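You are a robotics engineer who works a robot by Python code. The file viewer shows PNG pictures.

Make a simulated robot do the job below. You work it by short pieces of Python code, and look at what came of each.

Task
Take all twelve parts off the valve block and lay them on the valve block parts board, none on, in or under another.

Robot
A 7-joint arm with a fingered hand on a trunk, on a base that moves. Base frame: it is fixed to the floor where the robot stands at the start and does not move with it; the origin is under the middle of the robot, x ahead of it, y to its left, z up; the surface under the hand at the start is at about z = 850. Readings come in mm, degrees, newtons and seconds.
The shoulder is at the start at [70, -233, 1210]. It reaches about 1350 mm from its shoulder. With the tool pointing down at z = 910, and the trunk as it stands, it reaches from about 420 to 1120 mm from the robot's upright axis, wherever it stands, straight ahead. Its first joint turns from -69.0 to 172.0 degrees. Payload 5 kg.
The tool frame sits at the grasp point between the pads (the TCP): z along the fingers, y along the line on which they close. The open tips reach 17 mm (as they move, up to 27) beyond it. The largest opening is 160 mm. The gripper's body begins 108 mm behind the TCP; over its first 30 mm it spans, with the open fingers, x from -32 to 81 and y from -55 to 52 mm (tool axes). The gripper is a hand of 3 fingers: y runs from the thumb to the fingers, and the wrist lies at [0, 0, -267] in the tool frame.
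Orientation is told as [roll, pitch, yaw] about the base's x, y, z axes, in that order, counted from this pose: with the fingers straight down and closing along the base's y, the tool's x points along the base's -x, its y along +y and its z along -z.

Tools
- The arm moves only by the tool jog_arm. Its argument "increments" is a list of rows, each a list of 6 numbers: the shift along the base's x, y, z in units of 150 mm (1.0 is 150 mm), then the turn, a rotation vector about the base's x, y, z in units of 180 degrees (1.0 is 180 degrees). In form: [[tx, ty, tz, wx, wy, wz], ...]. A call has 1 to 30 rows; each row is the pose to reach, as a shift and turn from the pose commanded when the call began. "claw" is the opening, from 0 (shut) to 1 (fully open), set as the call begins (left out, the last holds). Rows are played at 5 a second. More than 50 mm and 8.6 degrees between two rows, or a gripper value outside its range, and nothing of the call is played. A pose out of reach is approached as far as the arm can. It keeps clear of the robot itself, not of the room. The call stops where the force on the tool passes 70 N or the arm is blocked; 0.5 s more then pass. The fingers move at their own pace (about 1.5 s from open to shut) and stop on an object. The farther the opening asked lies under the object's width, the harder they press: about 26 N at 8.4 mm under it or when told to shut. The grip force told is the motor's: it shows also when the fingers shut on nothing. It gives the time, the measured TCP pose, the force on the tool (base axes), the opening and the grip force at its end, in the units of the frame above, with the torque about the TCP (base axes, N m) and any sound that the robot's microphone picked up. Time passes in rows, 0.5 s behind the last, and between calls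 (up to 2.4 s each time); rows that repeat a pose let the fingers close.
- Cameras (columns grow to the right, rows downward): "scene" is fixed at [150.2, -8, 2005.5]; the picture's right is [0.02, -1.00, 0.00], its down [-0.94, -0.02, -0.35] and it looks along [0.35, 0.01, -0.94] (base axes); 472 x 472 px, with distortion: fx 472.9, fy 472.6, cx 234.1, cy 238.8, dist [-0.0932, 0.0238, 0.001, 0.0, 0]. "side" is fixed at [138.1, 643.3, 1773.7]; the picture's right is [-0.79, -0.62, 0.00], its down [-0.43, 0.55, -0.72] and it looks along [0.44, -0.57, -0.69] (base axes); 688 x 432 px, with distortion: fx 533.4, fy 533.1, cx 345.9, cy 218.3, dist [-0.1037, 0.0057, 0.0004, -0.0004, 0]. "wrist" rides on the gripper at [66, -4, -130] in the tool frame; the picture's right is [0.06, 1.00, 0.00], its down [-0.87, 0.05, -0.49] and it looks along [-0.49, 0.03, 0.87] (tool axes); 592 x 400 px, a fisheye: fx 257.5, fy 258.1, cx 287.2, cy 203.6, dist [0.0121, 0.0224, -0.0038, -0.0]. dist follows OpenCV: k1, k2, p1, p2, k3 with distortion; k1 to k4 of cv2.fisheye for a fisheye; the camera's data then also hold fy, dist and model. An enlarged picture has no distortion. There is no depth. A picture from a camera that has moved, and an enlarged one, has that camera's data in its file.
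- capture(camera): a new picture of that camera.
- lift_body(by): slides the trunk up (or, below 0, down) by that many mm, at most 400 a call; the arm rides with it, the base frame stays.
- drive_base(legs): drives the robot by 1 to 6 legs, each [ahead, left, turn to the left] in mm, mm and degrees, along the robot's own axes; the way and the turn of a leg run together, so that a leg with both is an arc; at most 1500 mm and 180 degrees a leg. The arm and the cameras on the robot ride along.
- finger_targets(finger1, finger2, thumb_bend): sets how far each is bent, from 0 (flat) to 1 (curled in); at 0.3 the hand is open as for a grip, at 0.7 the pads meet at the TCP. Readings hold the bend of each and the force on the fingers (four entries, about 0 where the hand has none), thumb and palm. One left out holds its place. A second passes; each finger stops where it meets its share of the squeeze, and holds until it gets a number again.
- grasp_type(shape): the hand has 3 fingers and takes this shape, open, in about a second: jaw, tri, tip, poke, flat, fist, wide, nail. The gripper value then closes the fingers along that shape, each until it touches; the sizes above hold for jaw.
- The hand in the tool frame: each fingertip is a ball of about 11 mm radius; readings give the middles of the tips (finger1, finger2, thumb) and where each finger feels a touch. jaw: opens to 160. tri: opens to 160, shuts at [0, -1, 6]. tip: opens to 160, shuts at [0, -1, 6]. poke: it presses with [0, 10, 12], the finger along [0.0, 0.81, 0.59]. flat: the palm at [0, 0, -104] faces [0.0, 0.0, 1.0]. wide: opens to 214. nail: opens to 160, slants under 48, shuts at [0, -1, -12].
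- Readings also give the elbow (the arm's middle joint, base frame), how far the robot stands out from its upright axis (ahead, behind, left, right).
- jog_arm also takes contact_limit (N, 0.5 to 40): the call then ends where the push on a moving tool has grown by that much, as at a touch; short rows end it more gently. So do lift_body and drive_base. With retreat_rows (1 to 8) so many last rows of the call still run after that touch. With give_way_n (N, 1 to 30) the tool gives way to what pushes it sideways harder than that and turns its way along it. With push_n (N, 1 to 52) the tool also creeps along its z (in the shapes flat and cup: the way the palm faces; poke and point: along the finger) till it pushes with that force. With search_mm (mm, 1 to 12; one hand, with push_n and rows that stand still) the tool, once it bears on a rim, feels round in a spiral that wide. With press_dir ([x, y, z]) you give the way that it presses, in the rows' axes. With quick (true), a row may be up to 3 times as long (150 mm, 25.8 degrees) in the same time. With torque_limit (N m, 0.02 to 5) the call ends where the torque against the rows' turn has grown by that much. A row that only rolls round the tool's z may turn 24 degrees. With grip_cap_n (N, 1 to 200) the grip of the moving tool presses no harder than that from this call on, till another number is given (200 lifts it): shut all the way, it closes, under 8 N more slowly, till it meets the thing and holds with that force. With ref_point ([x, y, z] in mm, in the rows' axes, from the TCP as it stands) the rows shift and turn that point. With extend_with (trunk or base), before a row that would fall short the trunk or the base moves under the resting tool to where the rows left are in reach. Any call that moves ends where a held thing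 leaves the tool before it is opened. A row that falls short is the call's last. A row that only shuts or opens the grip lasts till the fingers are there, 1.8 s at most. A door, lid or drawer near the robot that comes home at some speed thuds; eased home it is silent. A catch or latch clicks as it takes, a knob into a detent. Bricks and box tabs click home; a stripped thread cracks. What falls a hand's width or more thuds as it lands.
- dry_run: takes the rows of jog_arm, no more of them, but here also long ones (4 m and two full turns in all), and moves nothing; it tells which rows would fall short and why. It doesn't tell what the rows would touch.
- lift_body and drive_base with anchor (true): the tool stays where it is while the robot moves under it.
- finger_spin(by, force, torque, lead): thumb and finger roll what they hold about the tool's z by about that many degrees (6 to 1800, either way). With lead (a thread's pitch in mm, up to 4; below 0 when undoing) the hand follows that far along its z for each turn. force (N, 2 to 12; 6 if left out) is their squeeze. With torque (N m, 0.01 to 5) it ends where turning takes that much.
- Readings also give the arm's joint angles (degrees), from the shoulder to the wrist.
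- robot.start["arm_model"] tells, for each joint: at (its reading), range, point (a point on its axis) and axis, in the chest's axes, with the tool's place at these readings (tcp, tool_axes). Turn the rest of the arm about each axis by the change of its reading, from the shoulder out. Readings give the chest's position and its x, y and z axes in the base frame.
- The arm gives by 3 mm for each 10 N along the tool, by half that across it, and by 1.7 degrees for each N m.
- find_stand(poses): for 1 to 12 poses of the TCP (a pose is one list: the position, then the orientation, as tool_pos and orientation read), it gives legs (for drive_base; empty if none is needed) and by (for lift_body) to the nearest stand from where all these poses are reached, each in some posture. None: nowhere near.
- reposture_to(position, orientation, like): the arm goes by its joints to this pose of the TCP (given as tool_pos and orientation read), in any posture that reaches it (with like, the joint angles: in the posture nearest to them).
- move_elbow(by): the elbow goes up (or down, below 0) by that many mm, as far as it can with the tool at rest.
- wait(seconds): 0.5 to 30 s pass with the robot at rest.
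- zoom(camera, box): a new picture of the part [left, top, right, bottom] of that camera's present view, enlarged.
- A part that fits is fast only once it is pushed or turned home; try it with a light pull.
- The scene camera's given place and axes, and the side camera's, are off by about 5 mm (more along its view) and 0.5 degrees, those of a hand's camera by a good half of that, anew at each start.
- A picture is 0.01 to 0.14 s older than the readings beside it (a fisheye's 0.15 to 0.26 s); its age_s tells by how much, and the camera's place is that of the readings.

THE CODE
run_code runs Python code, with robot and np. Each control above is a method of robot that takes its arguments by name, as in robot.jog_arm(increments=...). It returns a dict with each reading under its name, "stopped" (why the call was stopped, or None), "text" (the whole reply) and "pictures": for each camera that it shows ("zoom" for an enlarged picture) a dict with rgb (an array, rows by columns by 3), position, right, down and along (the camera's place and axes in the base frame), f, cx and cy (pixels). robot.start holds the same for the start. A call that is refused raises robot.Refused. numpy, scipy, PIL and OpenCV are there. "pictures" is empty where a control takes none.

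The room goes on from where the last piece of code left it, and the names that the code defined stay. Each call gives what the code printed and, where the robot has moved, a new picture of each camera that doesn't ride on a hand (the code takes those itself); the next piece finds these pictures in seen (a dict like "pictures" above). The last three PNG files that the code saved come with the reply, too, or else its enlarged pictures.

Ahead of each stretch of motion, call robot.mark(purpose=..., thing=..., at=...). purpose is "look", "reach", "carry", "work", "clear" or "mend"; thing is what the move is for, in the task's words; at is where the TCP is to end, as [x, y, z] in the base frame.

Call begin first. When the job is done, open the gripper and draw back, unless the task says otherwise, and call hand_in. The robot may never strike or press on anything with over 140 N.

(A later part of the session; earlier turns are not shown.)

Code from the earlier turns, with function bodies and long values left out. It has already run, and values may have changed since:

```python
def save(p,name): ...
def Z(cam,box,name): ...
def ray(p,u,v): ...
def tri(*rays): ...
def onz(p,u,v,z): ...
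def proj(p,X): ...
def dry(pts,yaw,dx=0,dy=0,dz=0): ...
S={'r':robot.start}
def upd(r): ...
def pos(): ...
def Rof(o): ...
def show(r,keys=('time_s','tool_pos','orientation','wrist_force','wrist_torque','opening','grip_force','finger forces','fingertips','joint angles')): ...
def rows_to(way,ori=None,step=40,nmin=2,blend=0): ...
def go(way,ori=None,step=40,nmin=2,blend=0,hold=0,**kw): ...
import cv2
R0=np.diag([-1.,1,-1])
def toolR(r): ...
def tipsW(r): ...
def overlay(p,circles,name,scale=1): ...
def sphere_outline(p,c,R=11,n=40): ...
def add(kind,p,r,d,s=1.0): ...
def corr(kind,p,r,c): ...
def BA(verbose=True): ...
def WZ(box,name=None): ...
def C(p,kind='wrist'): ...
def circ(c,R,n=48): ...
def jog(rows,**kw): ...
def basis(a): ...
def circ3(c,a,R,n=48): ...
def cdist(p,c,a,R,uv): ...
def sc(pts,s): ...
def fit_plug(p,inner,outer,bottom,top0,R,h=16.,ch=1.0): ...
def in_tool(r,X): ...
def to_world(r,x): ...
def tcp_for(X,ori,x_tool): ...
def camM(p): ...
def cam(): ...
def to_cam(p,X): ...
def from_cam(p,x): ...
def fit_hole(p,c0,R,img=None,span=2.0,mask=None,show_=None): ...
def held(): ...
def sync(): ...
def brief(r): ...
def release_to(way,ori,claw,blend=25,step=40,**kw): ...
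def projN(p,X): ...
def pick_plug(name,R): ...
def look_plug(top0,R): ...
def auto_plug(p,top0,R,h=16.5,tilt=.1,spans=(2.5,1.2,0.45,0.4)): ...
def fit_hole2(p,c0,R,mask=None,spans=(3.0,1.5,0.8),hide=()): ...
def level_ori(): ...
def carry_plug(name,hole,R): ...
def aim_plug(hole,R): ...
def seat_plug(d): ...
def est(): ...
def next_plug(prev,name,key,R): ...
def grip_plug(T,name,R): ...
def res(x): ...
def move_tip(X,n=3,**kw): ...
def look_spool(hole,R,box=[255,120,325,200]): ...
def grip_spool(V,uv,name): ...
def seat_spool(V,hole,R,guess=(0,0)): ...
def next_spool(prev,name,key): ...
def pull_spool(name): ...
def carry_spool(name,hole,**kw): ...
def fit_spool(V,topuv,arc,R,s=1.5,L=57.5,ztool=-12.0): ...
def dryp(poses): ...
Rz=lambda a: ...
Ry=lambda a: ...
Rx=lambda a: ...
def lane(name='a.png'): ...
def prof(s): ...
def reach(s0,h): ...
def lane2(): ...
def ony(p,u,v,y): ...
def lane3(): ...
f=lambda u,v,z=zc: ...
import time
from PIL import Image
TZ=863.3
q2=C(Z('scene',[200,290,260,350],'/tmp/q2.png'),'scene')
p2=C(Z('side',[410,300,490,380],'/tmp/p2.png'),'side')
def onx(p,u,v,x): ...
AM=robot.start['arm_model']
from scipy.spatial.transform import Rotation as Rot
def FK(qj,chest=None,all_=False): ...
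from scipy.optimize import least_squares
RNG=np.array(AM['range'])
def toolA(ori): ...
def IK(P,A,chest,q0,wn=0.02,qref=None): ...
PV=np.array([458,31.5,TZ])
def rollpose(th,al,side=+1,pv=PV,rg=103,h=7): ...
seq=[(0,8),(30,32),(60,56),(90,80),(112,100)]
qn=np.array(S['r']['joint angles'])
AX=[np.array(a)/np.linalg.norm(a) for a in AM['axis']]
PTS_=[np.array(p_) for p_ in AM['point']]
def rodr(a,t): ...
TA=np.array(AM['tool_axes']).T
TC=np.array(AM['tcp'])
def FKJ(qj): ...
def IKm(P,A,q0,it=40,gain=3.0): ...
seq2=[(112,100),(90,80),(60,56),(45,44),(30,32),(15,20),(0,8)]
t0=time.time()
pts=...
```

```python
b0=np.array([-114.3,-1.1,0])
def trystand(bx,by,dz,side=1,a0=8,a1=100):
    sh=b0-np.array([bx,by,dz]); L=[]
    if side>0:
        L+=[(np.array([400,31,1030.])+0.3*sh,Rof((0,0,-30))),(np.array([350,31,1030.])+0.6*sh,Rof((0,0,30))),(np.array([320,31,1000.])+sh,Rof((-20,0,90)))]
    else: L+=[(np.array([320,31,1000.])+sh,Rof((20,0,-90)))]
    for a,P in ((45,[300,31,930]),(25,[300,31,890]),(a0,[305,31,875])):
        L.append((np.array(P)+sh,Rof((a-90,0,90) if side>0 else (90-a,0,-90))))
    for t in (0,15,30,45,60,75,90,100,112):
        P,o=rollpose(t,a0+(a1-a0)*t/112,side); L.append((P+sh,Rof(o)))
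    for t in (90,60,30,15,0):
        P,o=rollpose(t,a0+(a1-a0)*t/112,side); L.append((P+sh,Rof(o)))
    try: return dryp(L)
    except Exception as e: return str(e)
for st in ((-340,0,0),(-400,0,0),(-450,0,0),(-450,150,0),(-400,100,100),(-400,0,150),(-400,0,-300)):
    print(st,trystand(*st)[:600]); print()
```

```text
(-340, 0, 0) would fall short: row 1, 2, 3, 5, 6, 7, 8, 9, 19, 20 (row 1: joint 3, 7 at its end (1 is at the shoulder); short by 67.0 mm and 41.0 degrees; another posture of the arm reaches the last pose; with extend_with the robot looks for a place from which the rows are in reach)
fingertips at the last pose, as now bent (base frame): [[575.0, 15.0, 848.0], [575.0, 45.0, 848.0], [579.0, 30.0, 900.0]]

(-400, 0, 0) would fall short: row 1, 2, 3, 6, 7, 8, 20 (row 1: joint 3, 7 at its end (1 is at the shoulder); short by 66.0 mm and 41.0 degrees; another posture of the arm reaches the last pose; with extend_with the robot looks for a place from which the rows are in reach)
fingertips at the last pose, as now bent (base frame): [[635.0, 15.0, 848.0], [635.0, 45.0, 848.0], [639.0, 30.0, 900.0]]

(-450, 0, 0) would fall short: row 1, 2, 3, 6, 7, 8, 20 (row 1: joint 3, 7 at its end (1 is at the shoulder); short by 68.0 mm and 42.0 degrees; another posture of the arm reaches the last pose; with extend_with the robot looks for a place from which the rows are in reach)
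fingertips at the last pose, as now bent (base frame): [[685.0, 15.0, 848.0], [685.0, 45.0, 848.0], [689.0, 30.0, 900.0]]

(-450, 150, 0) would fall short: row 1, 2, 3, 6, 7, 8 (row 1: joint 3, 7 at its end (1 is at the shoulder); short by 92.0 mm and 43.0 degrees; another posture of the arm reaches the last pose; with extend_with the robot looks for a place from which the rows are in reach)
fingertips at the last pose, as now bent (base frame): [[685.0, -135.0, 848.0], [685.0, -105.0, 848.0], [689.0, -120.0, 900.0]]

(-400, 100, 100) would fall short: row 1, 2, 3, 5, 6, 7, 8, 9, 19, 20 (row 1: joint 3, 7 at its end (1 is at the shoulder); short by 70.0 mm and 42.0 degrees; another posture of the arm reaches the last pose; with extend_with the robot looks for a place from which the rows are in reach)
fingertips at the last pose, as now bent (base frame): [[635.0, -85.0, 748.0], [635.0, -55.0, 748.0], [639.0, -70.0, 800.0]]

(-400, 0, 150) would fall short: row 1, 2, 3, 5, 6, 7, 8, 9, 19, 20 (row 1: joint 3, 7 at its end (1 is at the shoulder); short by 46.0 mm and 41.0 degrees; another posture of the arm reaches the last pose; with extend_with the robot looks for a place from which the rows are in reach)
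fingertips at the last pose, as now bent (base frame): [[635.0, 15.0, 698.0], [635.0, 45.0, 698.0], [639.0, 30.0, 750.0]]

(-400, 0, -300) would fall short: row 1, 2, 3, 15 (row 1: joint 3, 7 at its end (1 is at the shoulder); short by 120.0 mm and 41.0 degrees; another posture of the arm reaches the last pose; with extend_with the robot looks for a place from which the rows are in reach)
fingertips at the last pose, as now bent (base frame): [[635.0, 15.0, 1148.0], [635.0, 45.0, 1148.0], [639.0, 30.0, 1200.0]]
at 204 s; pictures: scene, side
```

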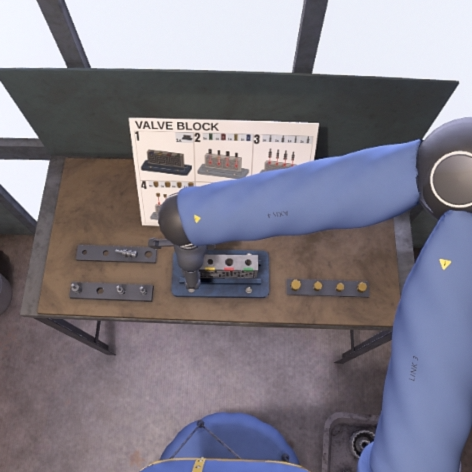

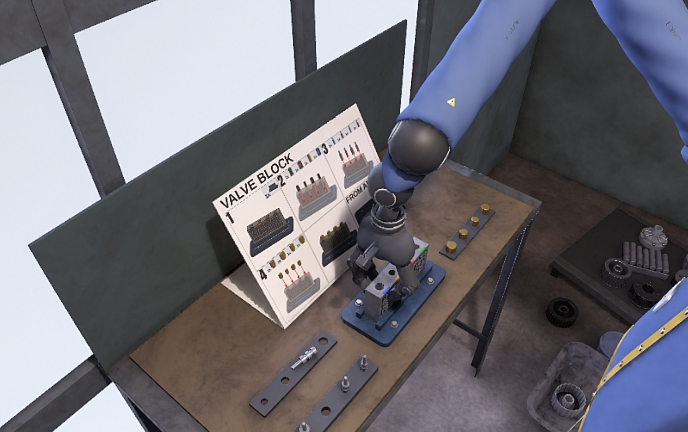

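```python
def trystand(bx,by,dz,side=1,a0=8,a1=100):
    sh=b0-np.array([bx,by,dz]); L=[]
    if side>0:
        L+=[(np.array([420,31,1030.])+0.3*sh,Rof((0,0,-150))),(np.array([380,31,1030.])+0.6*sh,Rof((0,0,150))),(np.array([340,31,1000.])+sh,Rof((-20,0,90)))]
    else: L+=[(np.array([320,31,1000.])+sh,Rof((20,0,-90)))]
    for a,P in ((45,[300,31,930]),(25,[300,31,890]),(a0,[305,31,875])):
        L.append((np.array(P)+sh,Rof((a-90,0,90) if side>0 else (90-a,0,-90))))
    for t in (0,15,30,45,60,75,90,100,112):
        P,o=rollpose(t,a0+(a1-a0)*t/112,side); L.append((P+sh,Rof(o)))
    for t in (90,60,30,15,0):
        P,o=rollpose(t,a0+(a1-a0)*t/112,side); L.append((P+sh,Rof(o)))
    try: return dryp(L).split('\n')[0]
    except Exception as e: return str(e)
for bx in (-340,-380,-420,-460):
  for by in (0,100):
    for dz in (-150,-250,-350):
        print(bx,by,dz,trystand(bx,by,dz)[:150])
```

```text
-340 0 -150 would fall short: row 6, 7, 8, 20 (row 6: the arm would meet the robot's body; short by 18.0 mm and 25.0 degrees; another posture of the arm reaches t
-340 0 -250 would fall short: row 6, 7, 8, 20 (row 6: joint 4, 5 at its end (1 is at the shoulder); short by 9.0 mm and 13.0 degrees; another posture of the arm r
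-340 0 -350 would fall short: row 15 (row 15: joint 3 at its end (1 is at the shoulder); short by 9.0 mm and 4.0 degrees; another posture of the arm reaches the l
-340 100 -150 would fall short: row 5, 6, 7, 8, 20 (row 5: joint 4 at its end (1 is at the shoulder); short by 38.0 mm and 27.0 degrees; another posture of the arm 
-340 100 -250 would fall short: row 5, 6, 7, 8, 19, 20 (row 5: joint 4 at its end (1 is at the shoulder); short by 27.0 mm and 20.0 degrees; the last pose is in rea
-340 100 -350 would fall short: row 5, 6, 7, 8, 15, 20 (row 5: joint 4 at its end (1 is at the shoulder); short by 10.0 mm and 5.0 degrees; the last pose is in reac
-380 0 -150 would fall short: row 6, 7, 8, 20 (row 6: the arm would meet the robot's body; short by 14.0 mm and 19.0 degrees; another posture of the arm reaches t
-380 0 -250 would fall short: row 6, 7, 20 (row 6: the arm would meet the robot's body; short by 7.0 mm and 11.0 degrees; another posture of the arm reaches the l
-380 0 -350 would fall short: row 15, 16 (row 15: joint 3 at its end (1 is at the shoulder); short by 17.0 mm and 10.0 degrees; another posture of the arm reaches
-380 100 -150 would fall short: row 5, 6, 7, 8, 20 (row 5: joint 3, 4 at its end (1 is at the shoulder); short by 10.0 mm and 5.0 degrees; another posture of the ar
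-380 100 -250 would fall short: row 5, 6, 7, 20 (row 5: joint 3, 4 at its end (1 is at the shoulder); short by 6.0 mm and 3.0 degrees; another posture of the arm re
-380 100 -350 would fall short: row 6, 15, 16 (row 6: joint 4 at its end (1 is at the shoulder); short by 12.0 mm and 17.0 degrees; another posture of the arm reach
-420 0 -150 would fall short: row 6, 7, 8, 20 (row 6: the arm would meet the robot's body; short by 9.0 mm and 13.0 degrees; another posture of the arm reaches th
-420 0 -250 would fall short: row 6, 7, 15 (row 6: the arm would meet the robot's body; short by 5.0 mm and 6.0 degrees; another posture of the arm reaches the la
-420 0 -350 would fall short: row 15, 16 (row 15: joint 3, 5 at its end (1 is at the shoulder); short by 25.0 mm and 13.0 degrees; another posture of the arm reac
-420 100 -150 would fall short: row 6, 7, 8, 20 (row 6: joint 3, 5 at its end (1 is at the shoulder); short by 9.0 mm and 12.0 degrees; another posture of the arm r
-420 100 -250 would fall short: row 15 (row 15: joint 3, 5 at its end (1 is at the shoulder); short by 6.0 mm and 3.0 degrees; another posture of the arm reaches th
-420 100 -350 would fall short: row 15, 16 (row 15: joint 3, 5 at its end (1 is at the shoulder); short by 22.0 mm and 12.0 degrees; another posture of the arm reac
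-460 0 -150 would fall short: row 6, 7, 15, 20 (row 6: the arm would meet the robot's body; short by 5.0 mm and 6.0 degrees; another posture of the arm reaches th
-460 0 -250 would fall short: row 15, 16 (row 15: joint 3, 5 at its end (1 is at the shoulder); short by 18.0 mm and 11.0 degrees; another posture of the arm reac
-460 0 -350 would fall short: row 14, 15, 16 (row 14: joint 3, 5 at its end (1 is at the shoulder); short by 9.0 mm and 4.0 degrees; another posture of the arm re
-460 100 -150 would fall short: row 6, 7, 15, 20 (row 6: joint 3, 5 at its end (1 is at the shoulder); short by 7.0 mm and 10.0 degrees; another posture of the arm 
-460 100 -250 would fall short: row 15, 16 (row 15: joint 3, 5 at its end (1 is at the shoulder); short by 14.0 mm and 9.0 degrees; another posture of the arm reach
-460 100 -350 would fall short: row 14, 15, 16 (row 14: joint 3, 5 at its end (1 is at the shoulder); short by 6.0 mm and 3.0 degrees; another posture of the arm re
at 204 s; pictures: scene, side
```

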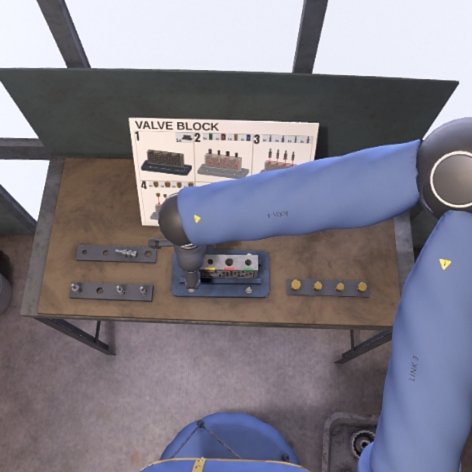

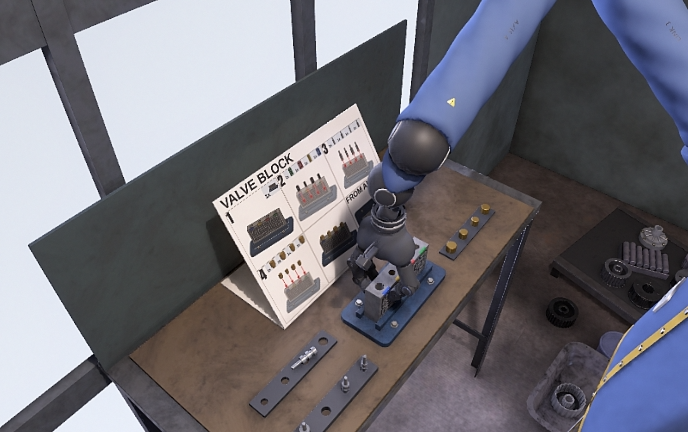

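```python
robot.mark(purpose='reach',thing='valve block (to tip the springs out)',at=[488,31.5,916])
r=jog([(0,0,0)],claw=0.36); brief(r); print(r['tool_pos'],r['orientation'],r['fingertips'])
if r['opening']>50:
    r=go([(488,31.5,916)],ori=(0,0,-90),step=25); brief(r); print(r['tool_pos'],r['orientation'],r['fingertips'])
w1=C(WZ([160,40,440,320]));save(w1,'/tmp/w1.png')
```

```text
None |t 206.1 F [-0.1, 0.4, 0.4] open 57.6 grip 0.0 ff [0.0, 0.1, 0.0, 0.0, 0.0, 0.1] touch None []
[487.0, 88.7, 947.9] [0.4, 0.2, -90.0] [[15.3, 40.3, 6.2], [-14.8, 38.7, 6.6], [-0.6, -41.2, 4.6]]
None |t 207.4 F [0.6, 0.0, -0.1] open 57.5 grip 0.1 ff [0.1, 0.0, 0.0, 0.1, 0.1, 0.0] touch None []
[485.3, 31.7, 921.2] [-0.2, -0.1, -90.4] [[16.0, 39.6, 5.1], [-14.8, 38.7, 6.6], [-0.6, -41.2, 4.6]]
at 207 s; pictures: scene, side, w1.png
```

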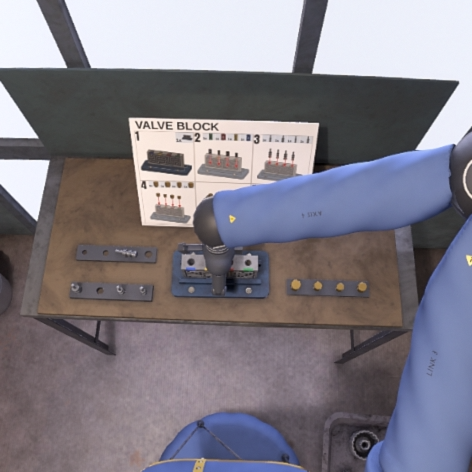

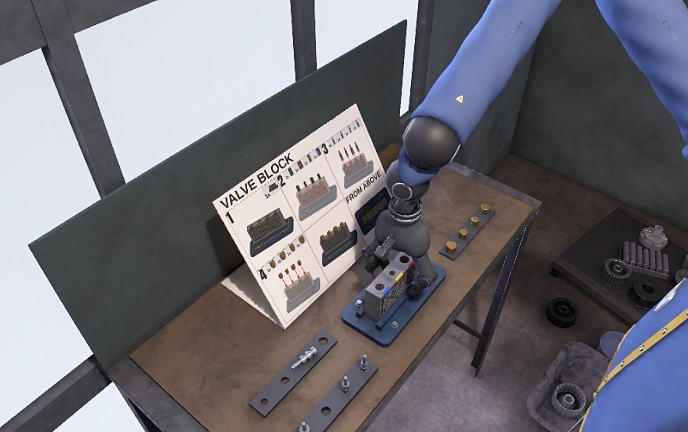

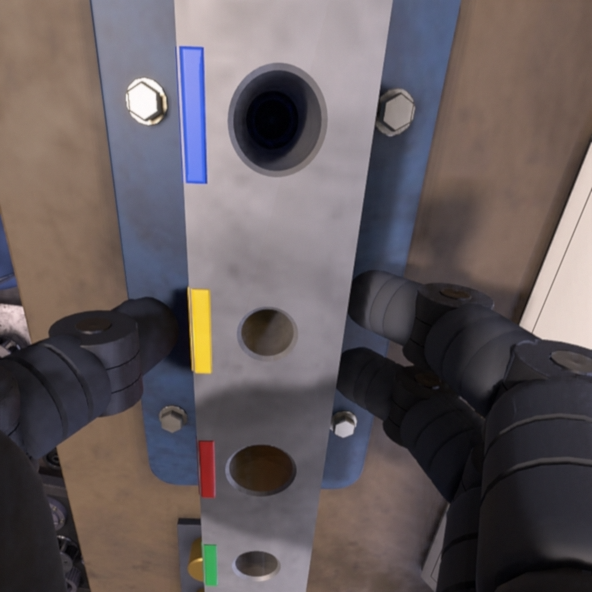

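```python
robot.mark(purpose='reach',thing='valve block (to tip the springs out)',at=[488,31.5,913])
r=jog([(1.5,0,-5),(2.5,0,-8)]+[(2.5,0,-8)]*4,claw=0.0,grip_cap_n=200); brief(r); print(r['tool_pos'],r['orientation'],r['fingertips'],r['wrist_torque'])
F0=np.array(r['wrist_force']); P0=pos()
robot.mark(purpose='carry',thing='valve block (to the bench edge, to tip the springs out)',at=[398,31.5,913])
r=jog([(-3,0,0),(-9,0,0),(-17,0,0),(-26,0,0),(-35,0,0),(-42,0,0),(-45,0,0)]); brief(r); print(r['tool_pos'],r['orientation'],r['fingertips'],r['wrist_torque'])
w1=C(WZ([130,20,450,340]));save(w1,'/tmp/w1.png')
```

```text
None |t 208.9 F [1.1, 0.7, -0.2] open 31.4 grip 26.2 ff [9.4, 11.8, 0.1, 0.0, 21.6, 0.0] touch [[15.0, 17.2, 6.0], [-14.6, 16.8, 6.1], [0.6, -19.1, 5.3]] []
[489.2, 30.5, 912.6] [-0.2, -0.2, -90.3] [[15.7, 23.4, 6.0], [-15.2, 25.9, 6.3], [-0.8, -28.1, 4.7]] [-0.02, -0.04, 0.01]
None |t 210.7 F [19.0, -0.3, 0.4] open 31.0 grip 25.8 ff [16.3, 18.3, 0.1, 0.0, 16.0, 0.0] touch [[15.2, 25.1, 7.4], [-15.6, 24.2, 8.2], [0.0, -11.1, 3.3]] []
[449.0, 31.7, 912.4] [0.7, -0.2, -90.7] [[15.4, 33.0, 6.8], [-15.2, 32.5, 8.1], [0.1, -19.7, 3.0]] [-0.02, -0.33, 0.0]
at 211 s; pictures: scene, side, w1.png
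```

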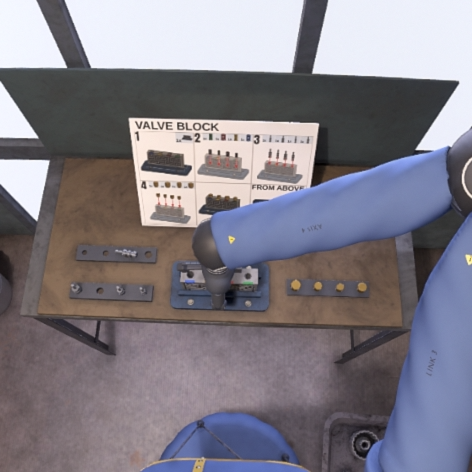

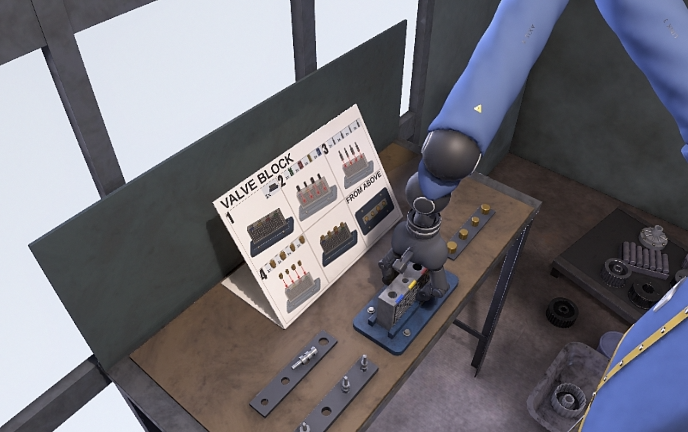

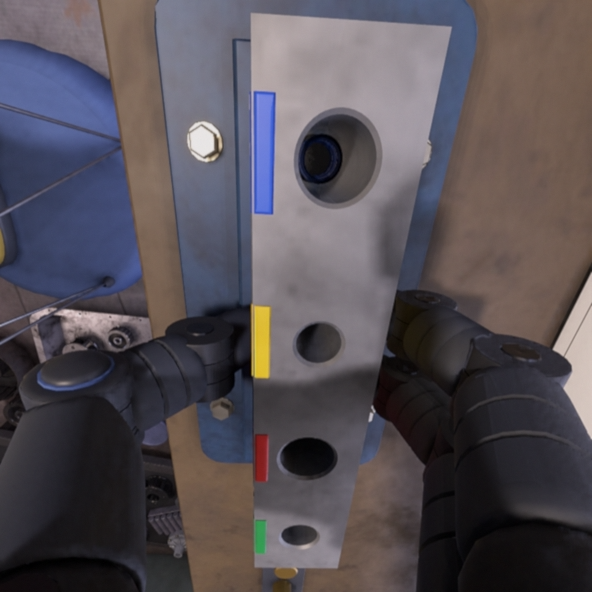

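```python
r=jog([(-2,0,3),(-8,0,5),(-16,0,5),(-25,0,5),(-34,0,5),(-41,0,5),(-44,0,5)]); brief(r); print(r['tool_pos'],r['orientation'],r['fingertips'],r['wrist_torque'])
w1=C(WZ([130,20,450,340]));save(w1,'/tmp/w1.png')
w2=C(WZ([160,20,340,200]));save(w2,'/tmp/w2.png')
```

```text
None |t 212.4 F [11.2, -1.0, -10.0] open 30.4 grip 25.9 ff [14.3, 15.7, 0.1, 0.0, 18.6, 0.1] touch [[16.0, 24.4, 6.8], [-14.5, 23.8, 8.3], [-0.7, -12.5, 2.9]] []
[403.3, 29.6, 915.1] [0.1, -0.4, -90.4] [[15.2, 30.5, 8.2], [-14.7, 31.1, 8.2], [-0.2, -20.6, 3.1]] [-0.04, -0.1, 0.01]
at 212 s; pictures: scene, side, w1.png, w2.png
```

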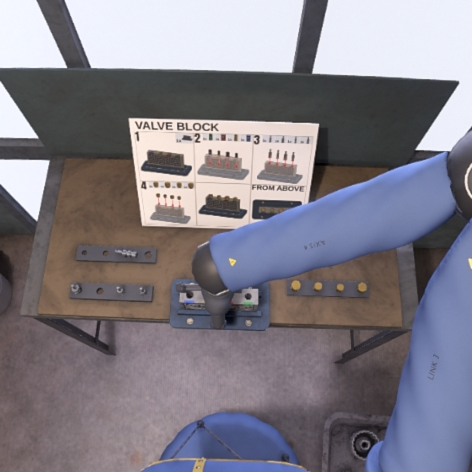

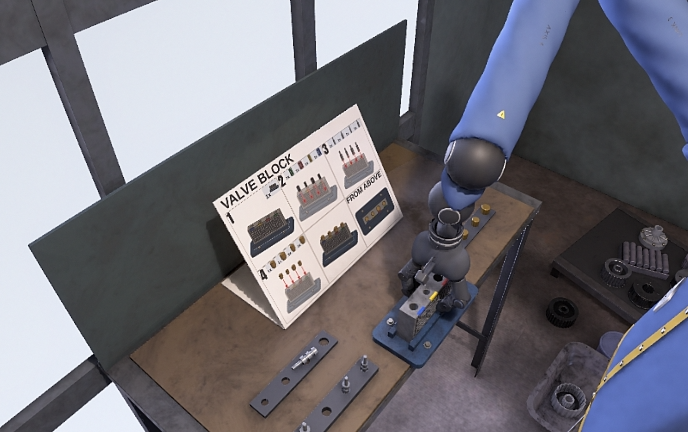

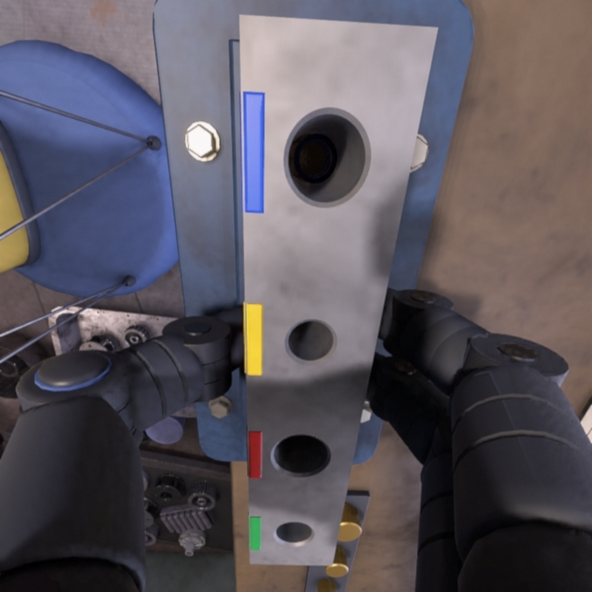

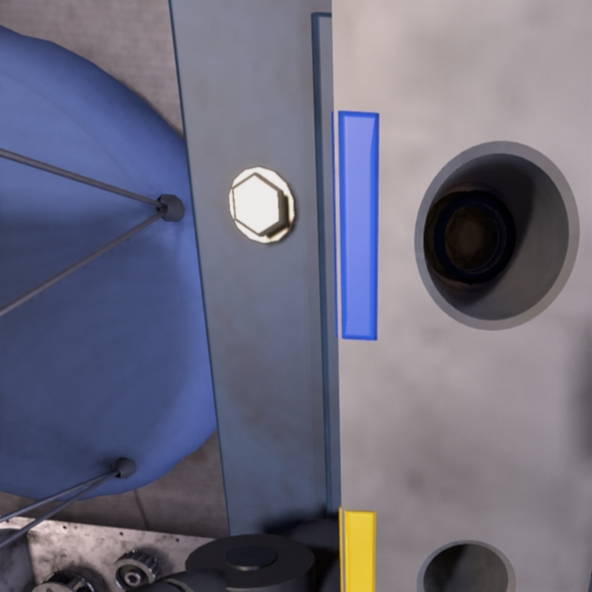

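```python
w3=C(WZ([200,0,320,100]));save(w3,'/tmp/w3.png')
w4=C(WZ([220,240,330,340]));save(w4,'/tmp/w4.png')
print('front edge',[onz(w2,*u,TZ+14) for u in ((169,2),(230,533))])
print('block top',[onz(w1,*u,963.2) for u in ((240,15),(437,27),(250,564),(335,565))])
print(w3['rgb'].shape,w4['rgb'].shape)
```

```text
front edge [array([349.3, 133.8, 877.3]), array([349.7,  19.9, 877.3])]
block top [array([391.2, 118.3, 963.2]), array([426.9, 118.5, 963.2]), array([391.5, -58.4, 963.2]), array([428.7, -57.8, 963.2])]
(592, 592, 3) (592, 592, 3)
at 212 s; pictures: w3.png, w4.png
```

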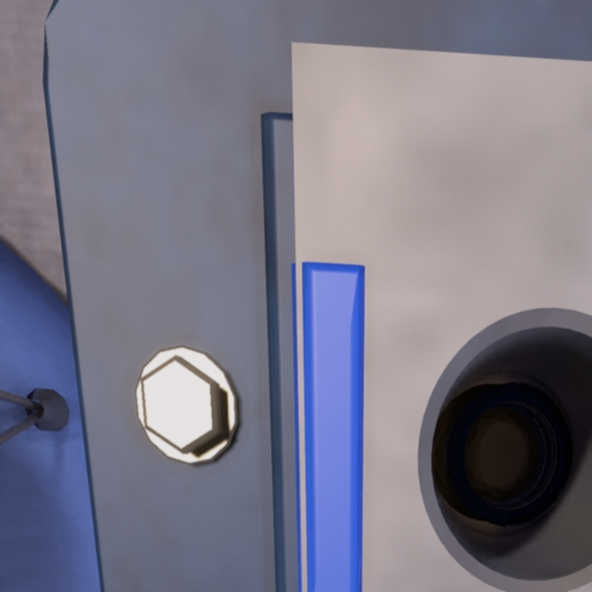

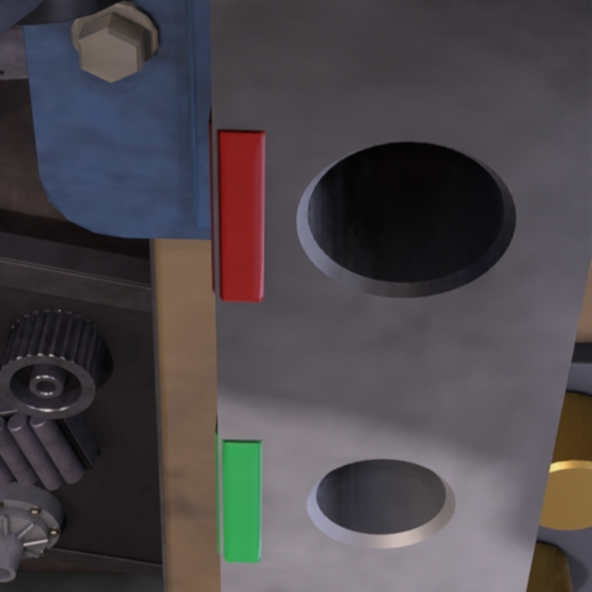

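```python
print('wood',onz(w4,155,245,TZ-1.5),onz(w4,160,245,TZ),'ledge',[onz(w4,150,245,z) for z in (855,850,845)],'plate',onz(w4,24,35,TZ+14),onz(w4,38,175,TZ+14))
print(S['r']['text'])
```

```text
wood [ 367.6 -109.2  861.8] [ 368.9 -107.4  863.3] ledge [array([ 365.2, -116.8,  855. ]), array([ 364.3, -122.4,  850. ]), array([ 363.4, -128. ,  845. ])] plate [349.6 -41.2 877.3] [349.3 -74.2 877.3]
time_s: 212.4
tool_pos: [403.3, 29.6, 915.1]
orientation: [0.1, -0.4, -90.4]
wrist_force: [11.2, -1.0, -10.0]
wrist_torque: [-0.04, -0.1, 0.01]
opening: 30.4
grip_force: 25.9
shape: jaw
bend: [0.59, 0.59, 0.64]
finger forces: [14.3, 15.7, 0.1, 0.0, 18.6, 0.1]
fingertips: [[15.2, 30.5, 8.2], [-14.7, 31.1, 8.2], [-0.2, -20.6, 3.1]]
touch: [[16.0, 24.4, 6.8], [-14.5, 23.8, 8.3], [-0.7, -12.5, 2.9]]
joint angles: [131.4, 8.8, -126.5, 130.9, -43.9, 14.4, -154.8]
elbow: [392.4, -289.8, 1563.7]
joints allow a turn about the tool's z of: [330.0, -20.0]
trunk travel left (down, up): [-602.0, 338.0]
robot x, y, heading: [-114.3, -1.1, -0.0]
stands out: [607.0, 280.0, 280.0, 392.0]
chest position: [-105.9, -1.5, 1212.4]
chest axes: [[1.0, 0.0, -0.0054], [0.0, 1.0, 0.002], [0.0054, -0.002, 1.0]]
at 212 s; pictures: none, as the robot has not moved
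```

```python
r=jog([(-4,0,0),(-9,0,0),(-11,0,0)]); brief(r); print(r['tool_pos'])
w2=C(WZ([160,20,340,200]));save(w2,'/tmp/w2.png')
w5=C(WZ([0,0,260,400]));save(w5,'/tmp/w5.png')
for bx in (-320,-345,-370):
    for dz in (-280,-320,-360):
        b0=np.array(S['r']['robot x, y, heading'][:2]+[0])
        print(bx,dz,trystand(bx,0,dz,a0=12,a1=95)[:130])
```

```text
None |t 213.3 F [11.3, -1.0, -9.2] open 30.4 grip 25.7 ff [14.7, 15.9, 0.0, 0.0, 18.5, 0.1] touch [[14.7, 24.0, 7.8], [-14.7, 24.4, 7.4], [0.4, -11.5, 3.0]] []
[391.6, 29.5, 914.4]
-320 -280 would fall short: row 6, 7, 20 (row 6: joint 4 at its end (1 is at the shoulder); short by 16.0 mm and 18.0 degrees; the last pose
-320 -320 would fall short: row 6, 7 (row 6: joint 1, 4 at its end (1 is at the shoulder); short by 11.0 mm and 11.0 degrees; another postur
-320 -360 would fall short: row 6 (row 6: joint 1, 4 at its end (1 is at the shoulder); short by 5.0 mm and 4.0 degrees; another posture of 
-345 -280 would fall short: row 6, 7, 20 (row 6: the arm would meet the robot's body; short by 5.0 mm and 4.0 degrees; another posture of th
-345 -320 every row is in reach
-345 -360 every row is in reach
-370 -280 would fall short: row 6 (row 6: the arm would meet the robot's body; short by 4.0 mm and 4.0 degrees; another posture of the arm r
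-370 -320 every row is in reach
-370 -360 would fall short: row 15 (row 15: joint 3, 5 at its end (1 is at the shoulder); short by 7.0 mm and 3.0 degrees; another posture o
at 213 s; pictures: scene, side, w2.png, w5.png
```

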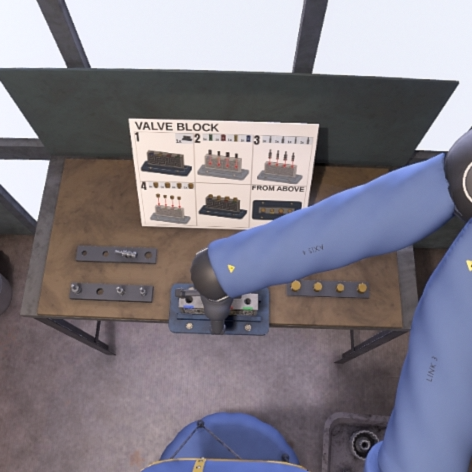

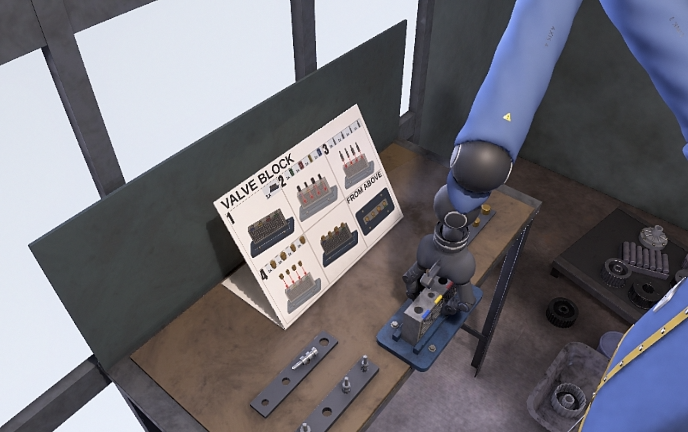

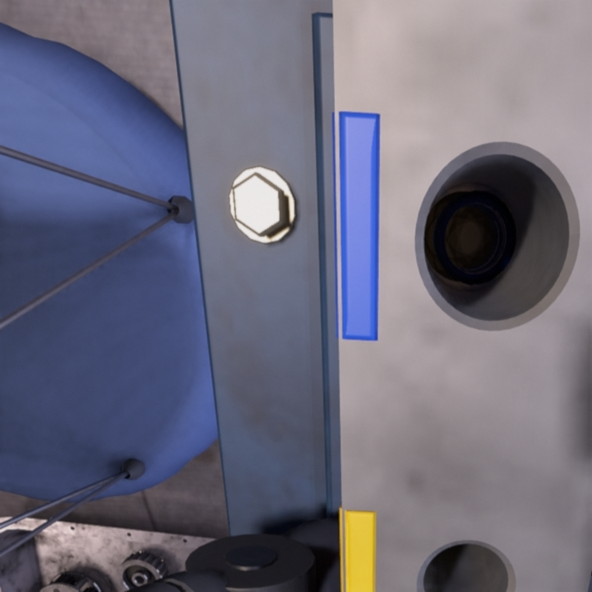

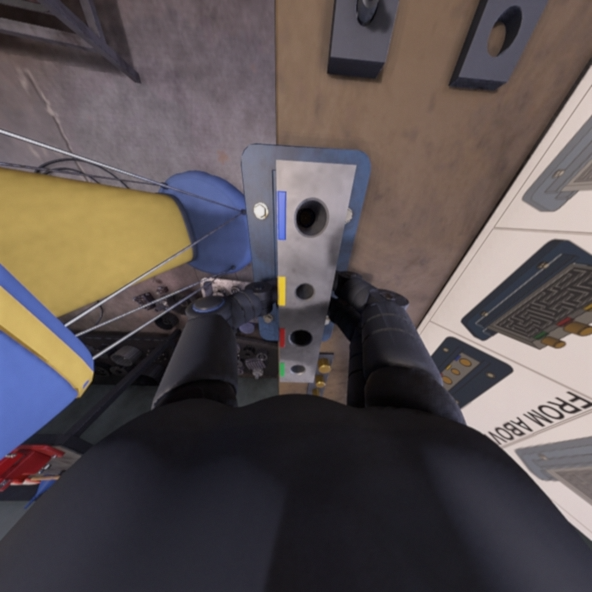

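```python
robot.mark(purpose='clear',thing='valve block',at=[380,31,1010])
r=jog([(8,0,-2)],claw=0.40); brief(r); print(r['tool_pos'])
def path(keys,step=40,astep=7.5,hold=0,**kw):
    """keys: [(P,ori),...] absolute; smooth time law through the keys"""
    P=[pos()]+[np.array(k[0],float) for k in keys]; Rs=[Rof(S['r']['orientation'])]+[Rof(k[1]) for k in keys]
    cost=[0]
    for i in range(len(keys)):
        cost.append(cost[-1]+max(np.linalg.norm(P[i+1]-P[i])/step,np.degrees((Rs[i+1]*Rs[i].inv()).magnitude())/astep,1e-3))
    from scipy.spatial.transform import Slerp
    sl=Slerp(cost,Rot.concatenate(Rs)); n=max(2,int(np.ceil(cost[-1]*1.12)))
    t=np.arange(1,n+1)/n; e=(0.78*t+0.22*(3*t*t-2*t**3))*cost[-1]; rows=[]
    for x in e:
        x=min(x,cost[-1]); Pp=np.array([np.interp(x,cost,[p_[j] for p_ in P]) for j in range(3)])
        rows.append([float(v) for v in list((Pp-P[0])/150)+list((sl(x)*Rs[0].inv()).as_rotvec(degrees=True)/180)])
    rows+=[rows[-1]]*hold
    if kw.pop('dry',False): return len(rows),robot.dry_run(increments=rows[:30])['text']
    return upd(robot.jog_arm(increments=rows,**kw))
keys=[((398,30,965),(0,0,-90)),((398,30,1005),(0,0,-92)),((398,30,1015),(0,0,-150)),((395,30,1015),(0,0,150)),((390,30,1015),(0,0,95))]
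print(path(keys,astep=7.7,dry=True))
```

```text
None |t 214.0 F [-2.3, 0.1, 0.0] open 35.3 grip 0.1 ff [0.0, 0.0, 0.0, 0.1, 2.1, 0.0] touch [None, None, [-0.2, -15.5, 4.1]] []
[396.7, 29.9, 916.6]
(28, 'every row is in reach\nfingertips at the last pose, as now bent (base frame): [[356.0, 13.0, 1008.0], [353.0, 43.0, 1007.0], [417.0, 33.0, 1011.0]]')
at 214 s; pictures: scene, side
```

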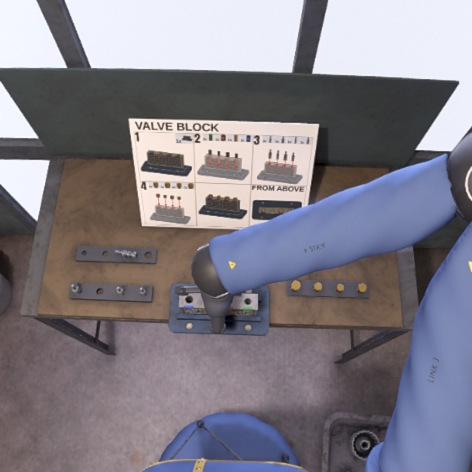

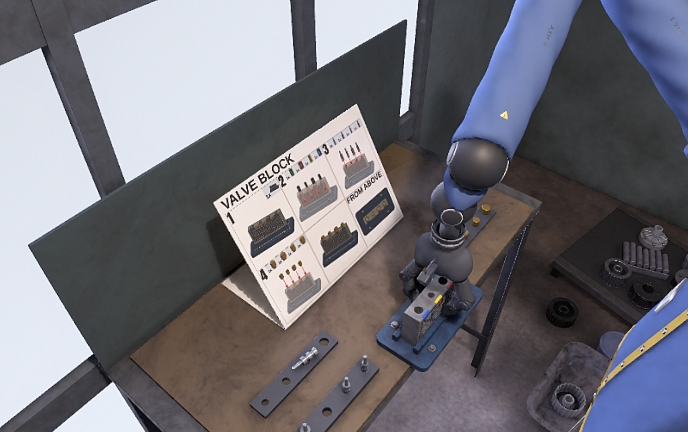

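```python
r=path(keys,astep=7.7); brief(r); print(r['tool_pos'],r['orientation'],r['joint angles'])
c=robot.capture(camera='wrist')['pictures']['wrist']
Image.fromarray(c['rgb']).resize((1184,800),Image.LANCZOS).save('/tmp/w.png')
w1=C(WZ([150,40,430,320]));save(w1,'/tmp/w1.png')
```

```text
None |t 220.3 F [0.8, -0.2, 0.2] open 63.7 grip 0.1 ff [0.0, 0.1, 0.1, 0.0, 0.0, 0.1] touch None []
[388.8, 29.8, 1014.0] [0.3, -0.4, 95.3] [132.8, 16.3, -113.5, 131.3, -55.0, 24.3, 18.9]
at 220 s; pictures: scene, side, w.png, w1.png
```

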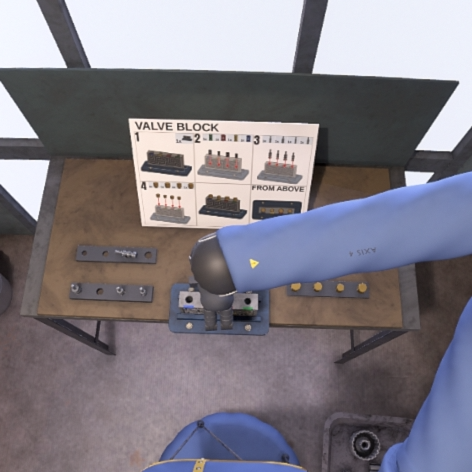

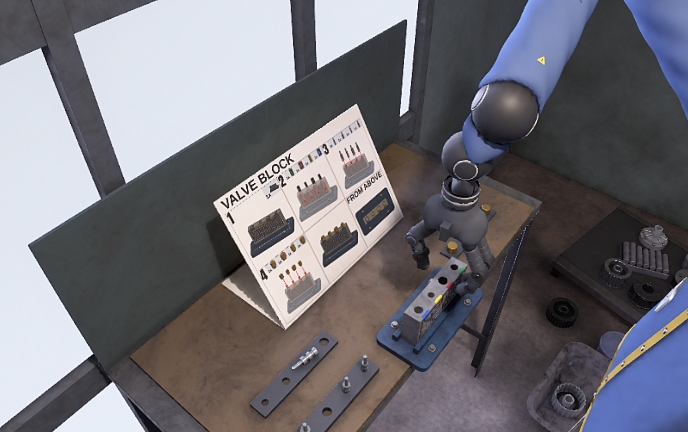

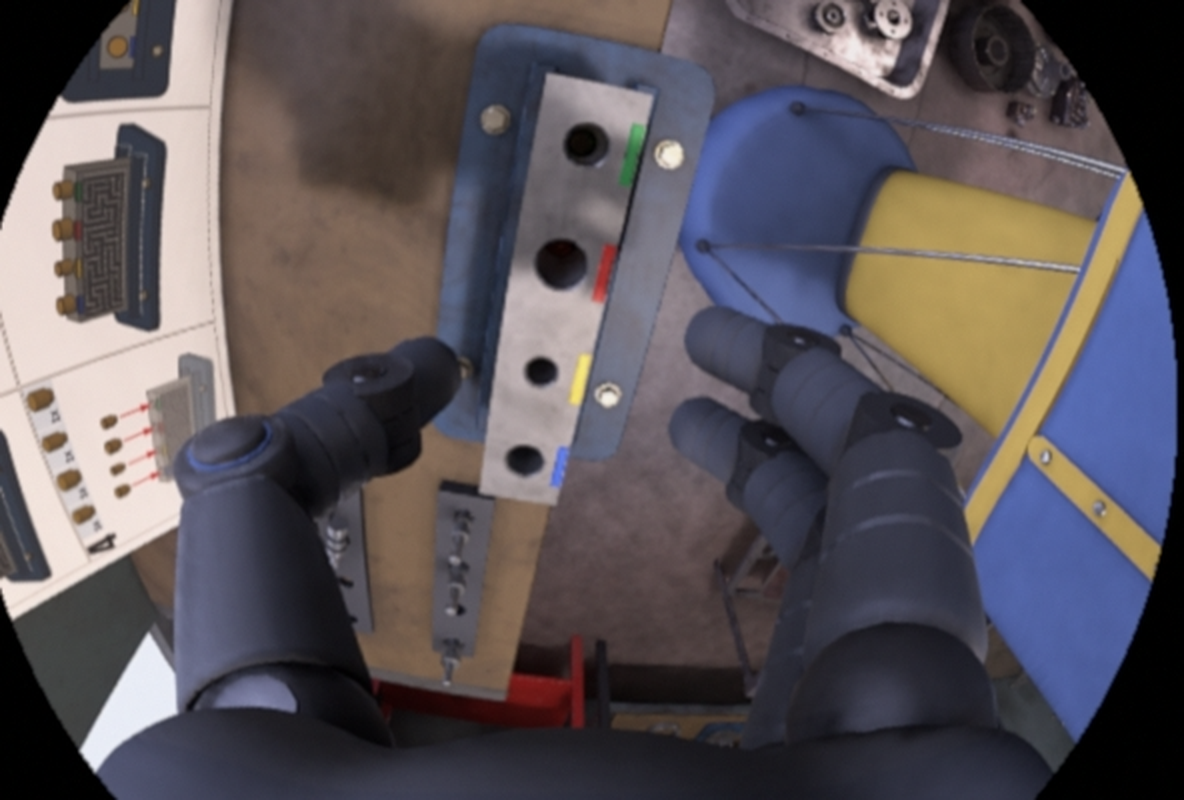

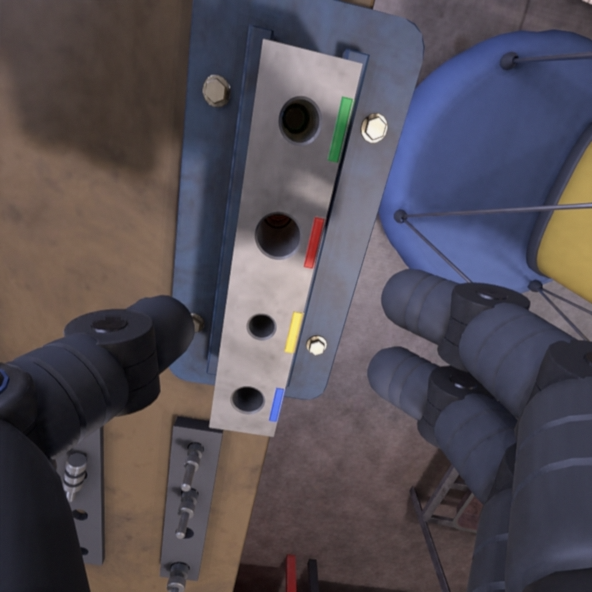

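```python
def fish_ray(c,u,v):
    K=np.array([[257.5,0,287.2],[0,258.1,203.6],[0,0,1]]); D=np.array([0.0121,0.0224,-0.0038,0.0])
    x=cv2.fisheye.undistortPoints(np.array([[[u,v]]],float),K,D)[0,0]
    d=np.array(c['along'])+x[0]*np.array(c['right'])+x[1]*np.array(c['down']); return np.array(c['position']),d/np.linalg.norm(d)
for n,u in (('tray',(908,98)),('small',(1022,124)),('small2',(1072,126)),('gear',(985,92)),('free left',(960,410)),('free right',(1100,200)),('free right2',(1000,175))):
    o,d=fish_ray(c,u[0]/2,u[1]/2); print(n,o+d*(0-o[2])/d[2])
print('block top',[onz(w1,*u,963.2) for u in ((263,39),(362,64),(210,427),(274,436))])
print('plate front',[onz(w1,*u,TZ+14) for u in ((421,60),(328,385))],'rear',[onz(w1,*u,TZ+14) for u in ((191,2),(172,280))])
w5=WZ([430,20,590,180]);save(w5,'/tmp/w5.png')
```

```text
tray [-352.1 -326.2    0. ]
small [-739.1 -407.5    0. ]
small2 [-944.  -486.9    0. ]
gear [-582.  -433.5    0. ]
free left [-908.2  444.4    0. ]
free right [-1176.6  -340.3     0. ]
free right2 [-707.7 -248.3    0. ]
block top [array([410.4, -57.4, 963.2]), array([374.8, -55.5, 963.2]), array([418.8, 117.4, 963.2]), array([383.3, 118.8, 963.2])]
plate front [array([332.8, -70.4, 877.3]), array([341.2, 137. , 877.3])] rear [array([452. , -76.2, 877.3]), array([459.5,  69.6, 877.3])]
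at 220 s; pictures: w5.png
```

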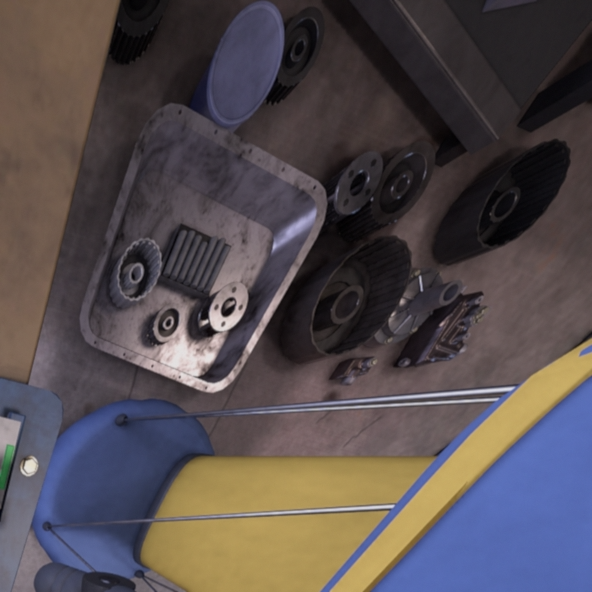

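```python
def trystand2(bx,by,dz,a0=12,a1=95):
    sh=np.array(S['r']['robot x, y, heading'][:2]+[0])-np.array([bx,by,dz]); L=[(np.array([389,30,1014.])+0.5*sh,Rof((0,0,95))),(np.array([389,30,1014.])+sh,Rof((0,0,95)))]
    L+=[(np.array([330,31,1000.])+sh,Rof((-20,0,90)))]
    for a,P in ((45,[295,31,930]),(25,[295,31,895]),(a0,[310,31,878])): L.append((np.array(P)+sh,Rof((a-90,0,90))))
    for t in (0,15,30,45,60,75,90,100,112,90,60,30,15,0):
        P,o=rollpose(t,a0+(a1-a0)*t/112,1); L.append((P+sh,Rof(o)))
    return dryp(L).split('\n')[0]
for bx in (-350,-375,-400):
    for dz in (-290,-320,-350): print(bx,dz,trystand2(bx,35,dz)[:110])
w1=C(WZ([150,0,430,280]));save(w1,'/tmp/w1.png'); print(w1.get('age_s'))
```

```text
-350 -290 would fall short: row 6, 7 (row 6: joint 4 at its end (1 is at the shoulder); short by 17.0 mm and 10.0 degree
-350 -320 would fall short: row 6 (row 6: joint 4 at its end (1 is at the shoulder); short by 10.0 mm and 6.0 degrees; a
-350 -350 every row is in reach
-375 -290 every row is in reach
-375 -320 every row is in reach
-375 -350 would fall short: row 15 (row 15: joint 3, 5 at its end (1 is at the shoulder); short by 5.0 mm and 2.0 degree
-400 -290 every row is in reach
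-400 -320 would fall short: row 15 (row 15: joint 3, 5 at its end (1 is at the shoulder); short by 5.0 mm and 2.0 degree
-400 -350 would fall short: row 15 (row 15: joint 3, 5 at its end (1 is at the shoulder); short by 10.0 mm and 4.0 degre
0.187
at 220 s; pictures: scene, side, w1.png
```

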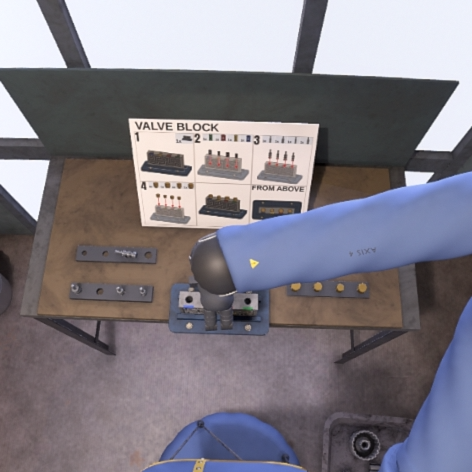

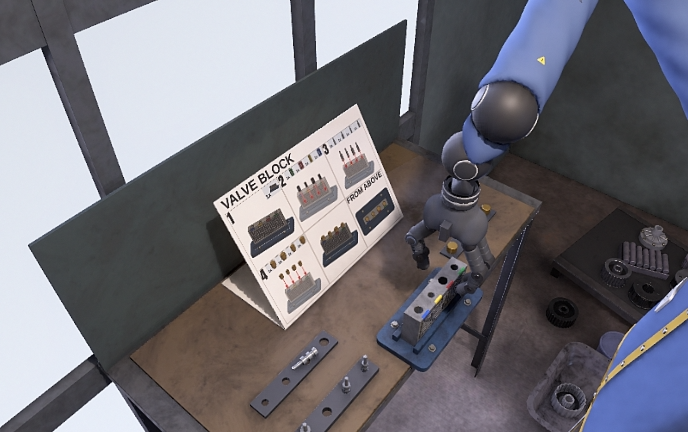

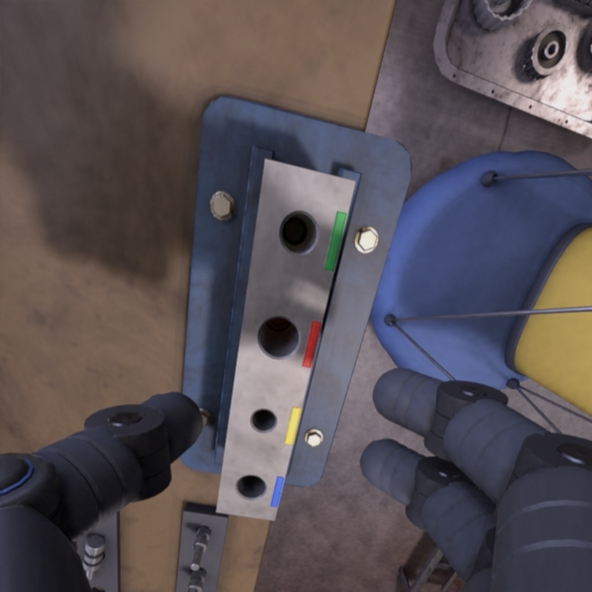

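```python
print('table',[onz(w1,*u,TZ-1.5) for u in ((397,1),(365,130),(252,590))])
print('plate front',[onz(w1,*u,TZ+14) for u in ((411,170),(324,468))])
robot.mark(purpose='reach',thing='valve block plate (to tip the springs out)',at=[389,30,1014])
r=upd(robot.drive_base(legs=[[-266,36,0]],anchor=True)); brief(r); print(r['tool_pos'],r['orientation'],r['joint angles'],r['robot x, y, heading'])
```

```text
table [array([ 357.4, -143. ,  861.8]), array([360.8, -90.4, 861.8]), array([385.6, 307. , 861.8])]
plate front [array([332.7, -74.1, 877.3]), array([342.4, 131.5, 877.3])]
None |t 226.3 F [-0.1, -0.5, -0.6] open 63.7 grip 0.1 ff [0.0, 0.0, 0.0, 0.1, 0.1, 0.1] touch None []
[390.3, 28.9, 1015.4] [0.3, -0.4, 95.3] [128.3, 13.5, -127.2, 99.5, -57.2, 32.5, -12.1] [-380.7, 36.3, -0.1]
at 226 s; pictures: scene, side
```

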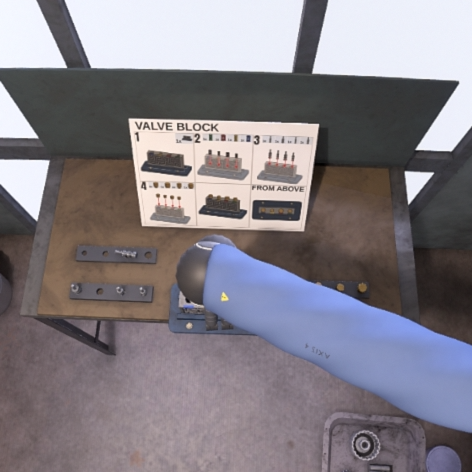

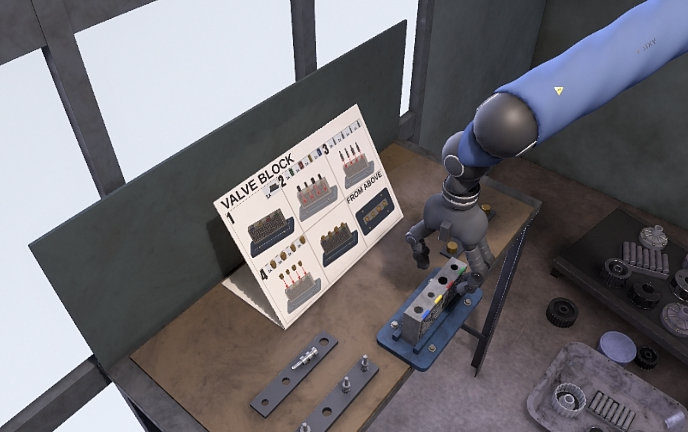

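```python
r=upd(robot.lift_body(by=-300,anchor=True)); brief(r); print(r['tool_pos'],r['orientation'],r['joint angles'],r['chest position'],r['elbow'])
w1=C(WZ([150,0,430,280]));save(w1,'/tmp/w1.png')
keys=[((345,31,1008),(-15,0,91)),((305,31,965),(-40,0,90)),((295,31,915),(-62,0,90)),((305,31,882),(-78,0,90))]
print(path(keys,dry=True))
L=[(np.array(k[0]),Rof(k[1])) for k in keys]
for t in (0,15,30,45,60,75,90,100,112,90,60,30,15,0):
    P,o=rollpose(t,12+83*t/112,1); L.append((P,Rof(o)))
print(dryp(L))
```

```text
None |t 231.3 F [-0.3, 0.2, 0.7] open 63.7 grip 0.0 ff [0.1, 0.1, 0.0, 0.0, 0.1, 0.0] touch None []
[389.9, 28.7, 1015.6] [0.3, -0.4, 95.3] [147.2, 7.1, -130.6, 83.0, -70.0, 59.6, -29.9] [-375.0, 34.1, 913.9] [16.4, -236.1, 1370.6]
(12, 'every row is in reach\nfingertips at the last pose, as now bent (base frame): [[303.0, 17.0, 837.0], [303.0, 47.0, 838.0], [319.0, 32.0, 923.0]]')
every row is in reach
fingertips at the last pose, as now bent (base frame): [[347.0, 17.0, 827.0], [347.0, 47.0, 828.0], [363.0, 32.0, 912.0]]
at 231 s; pictures: scene, side, w1.png
```

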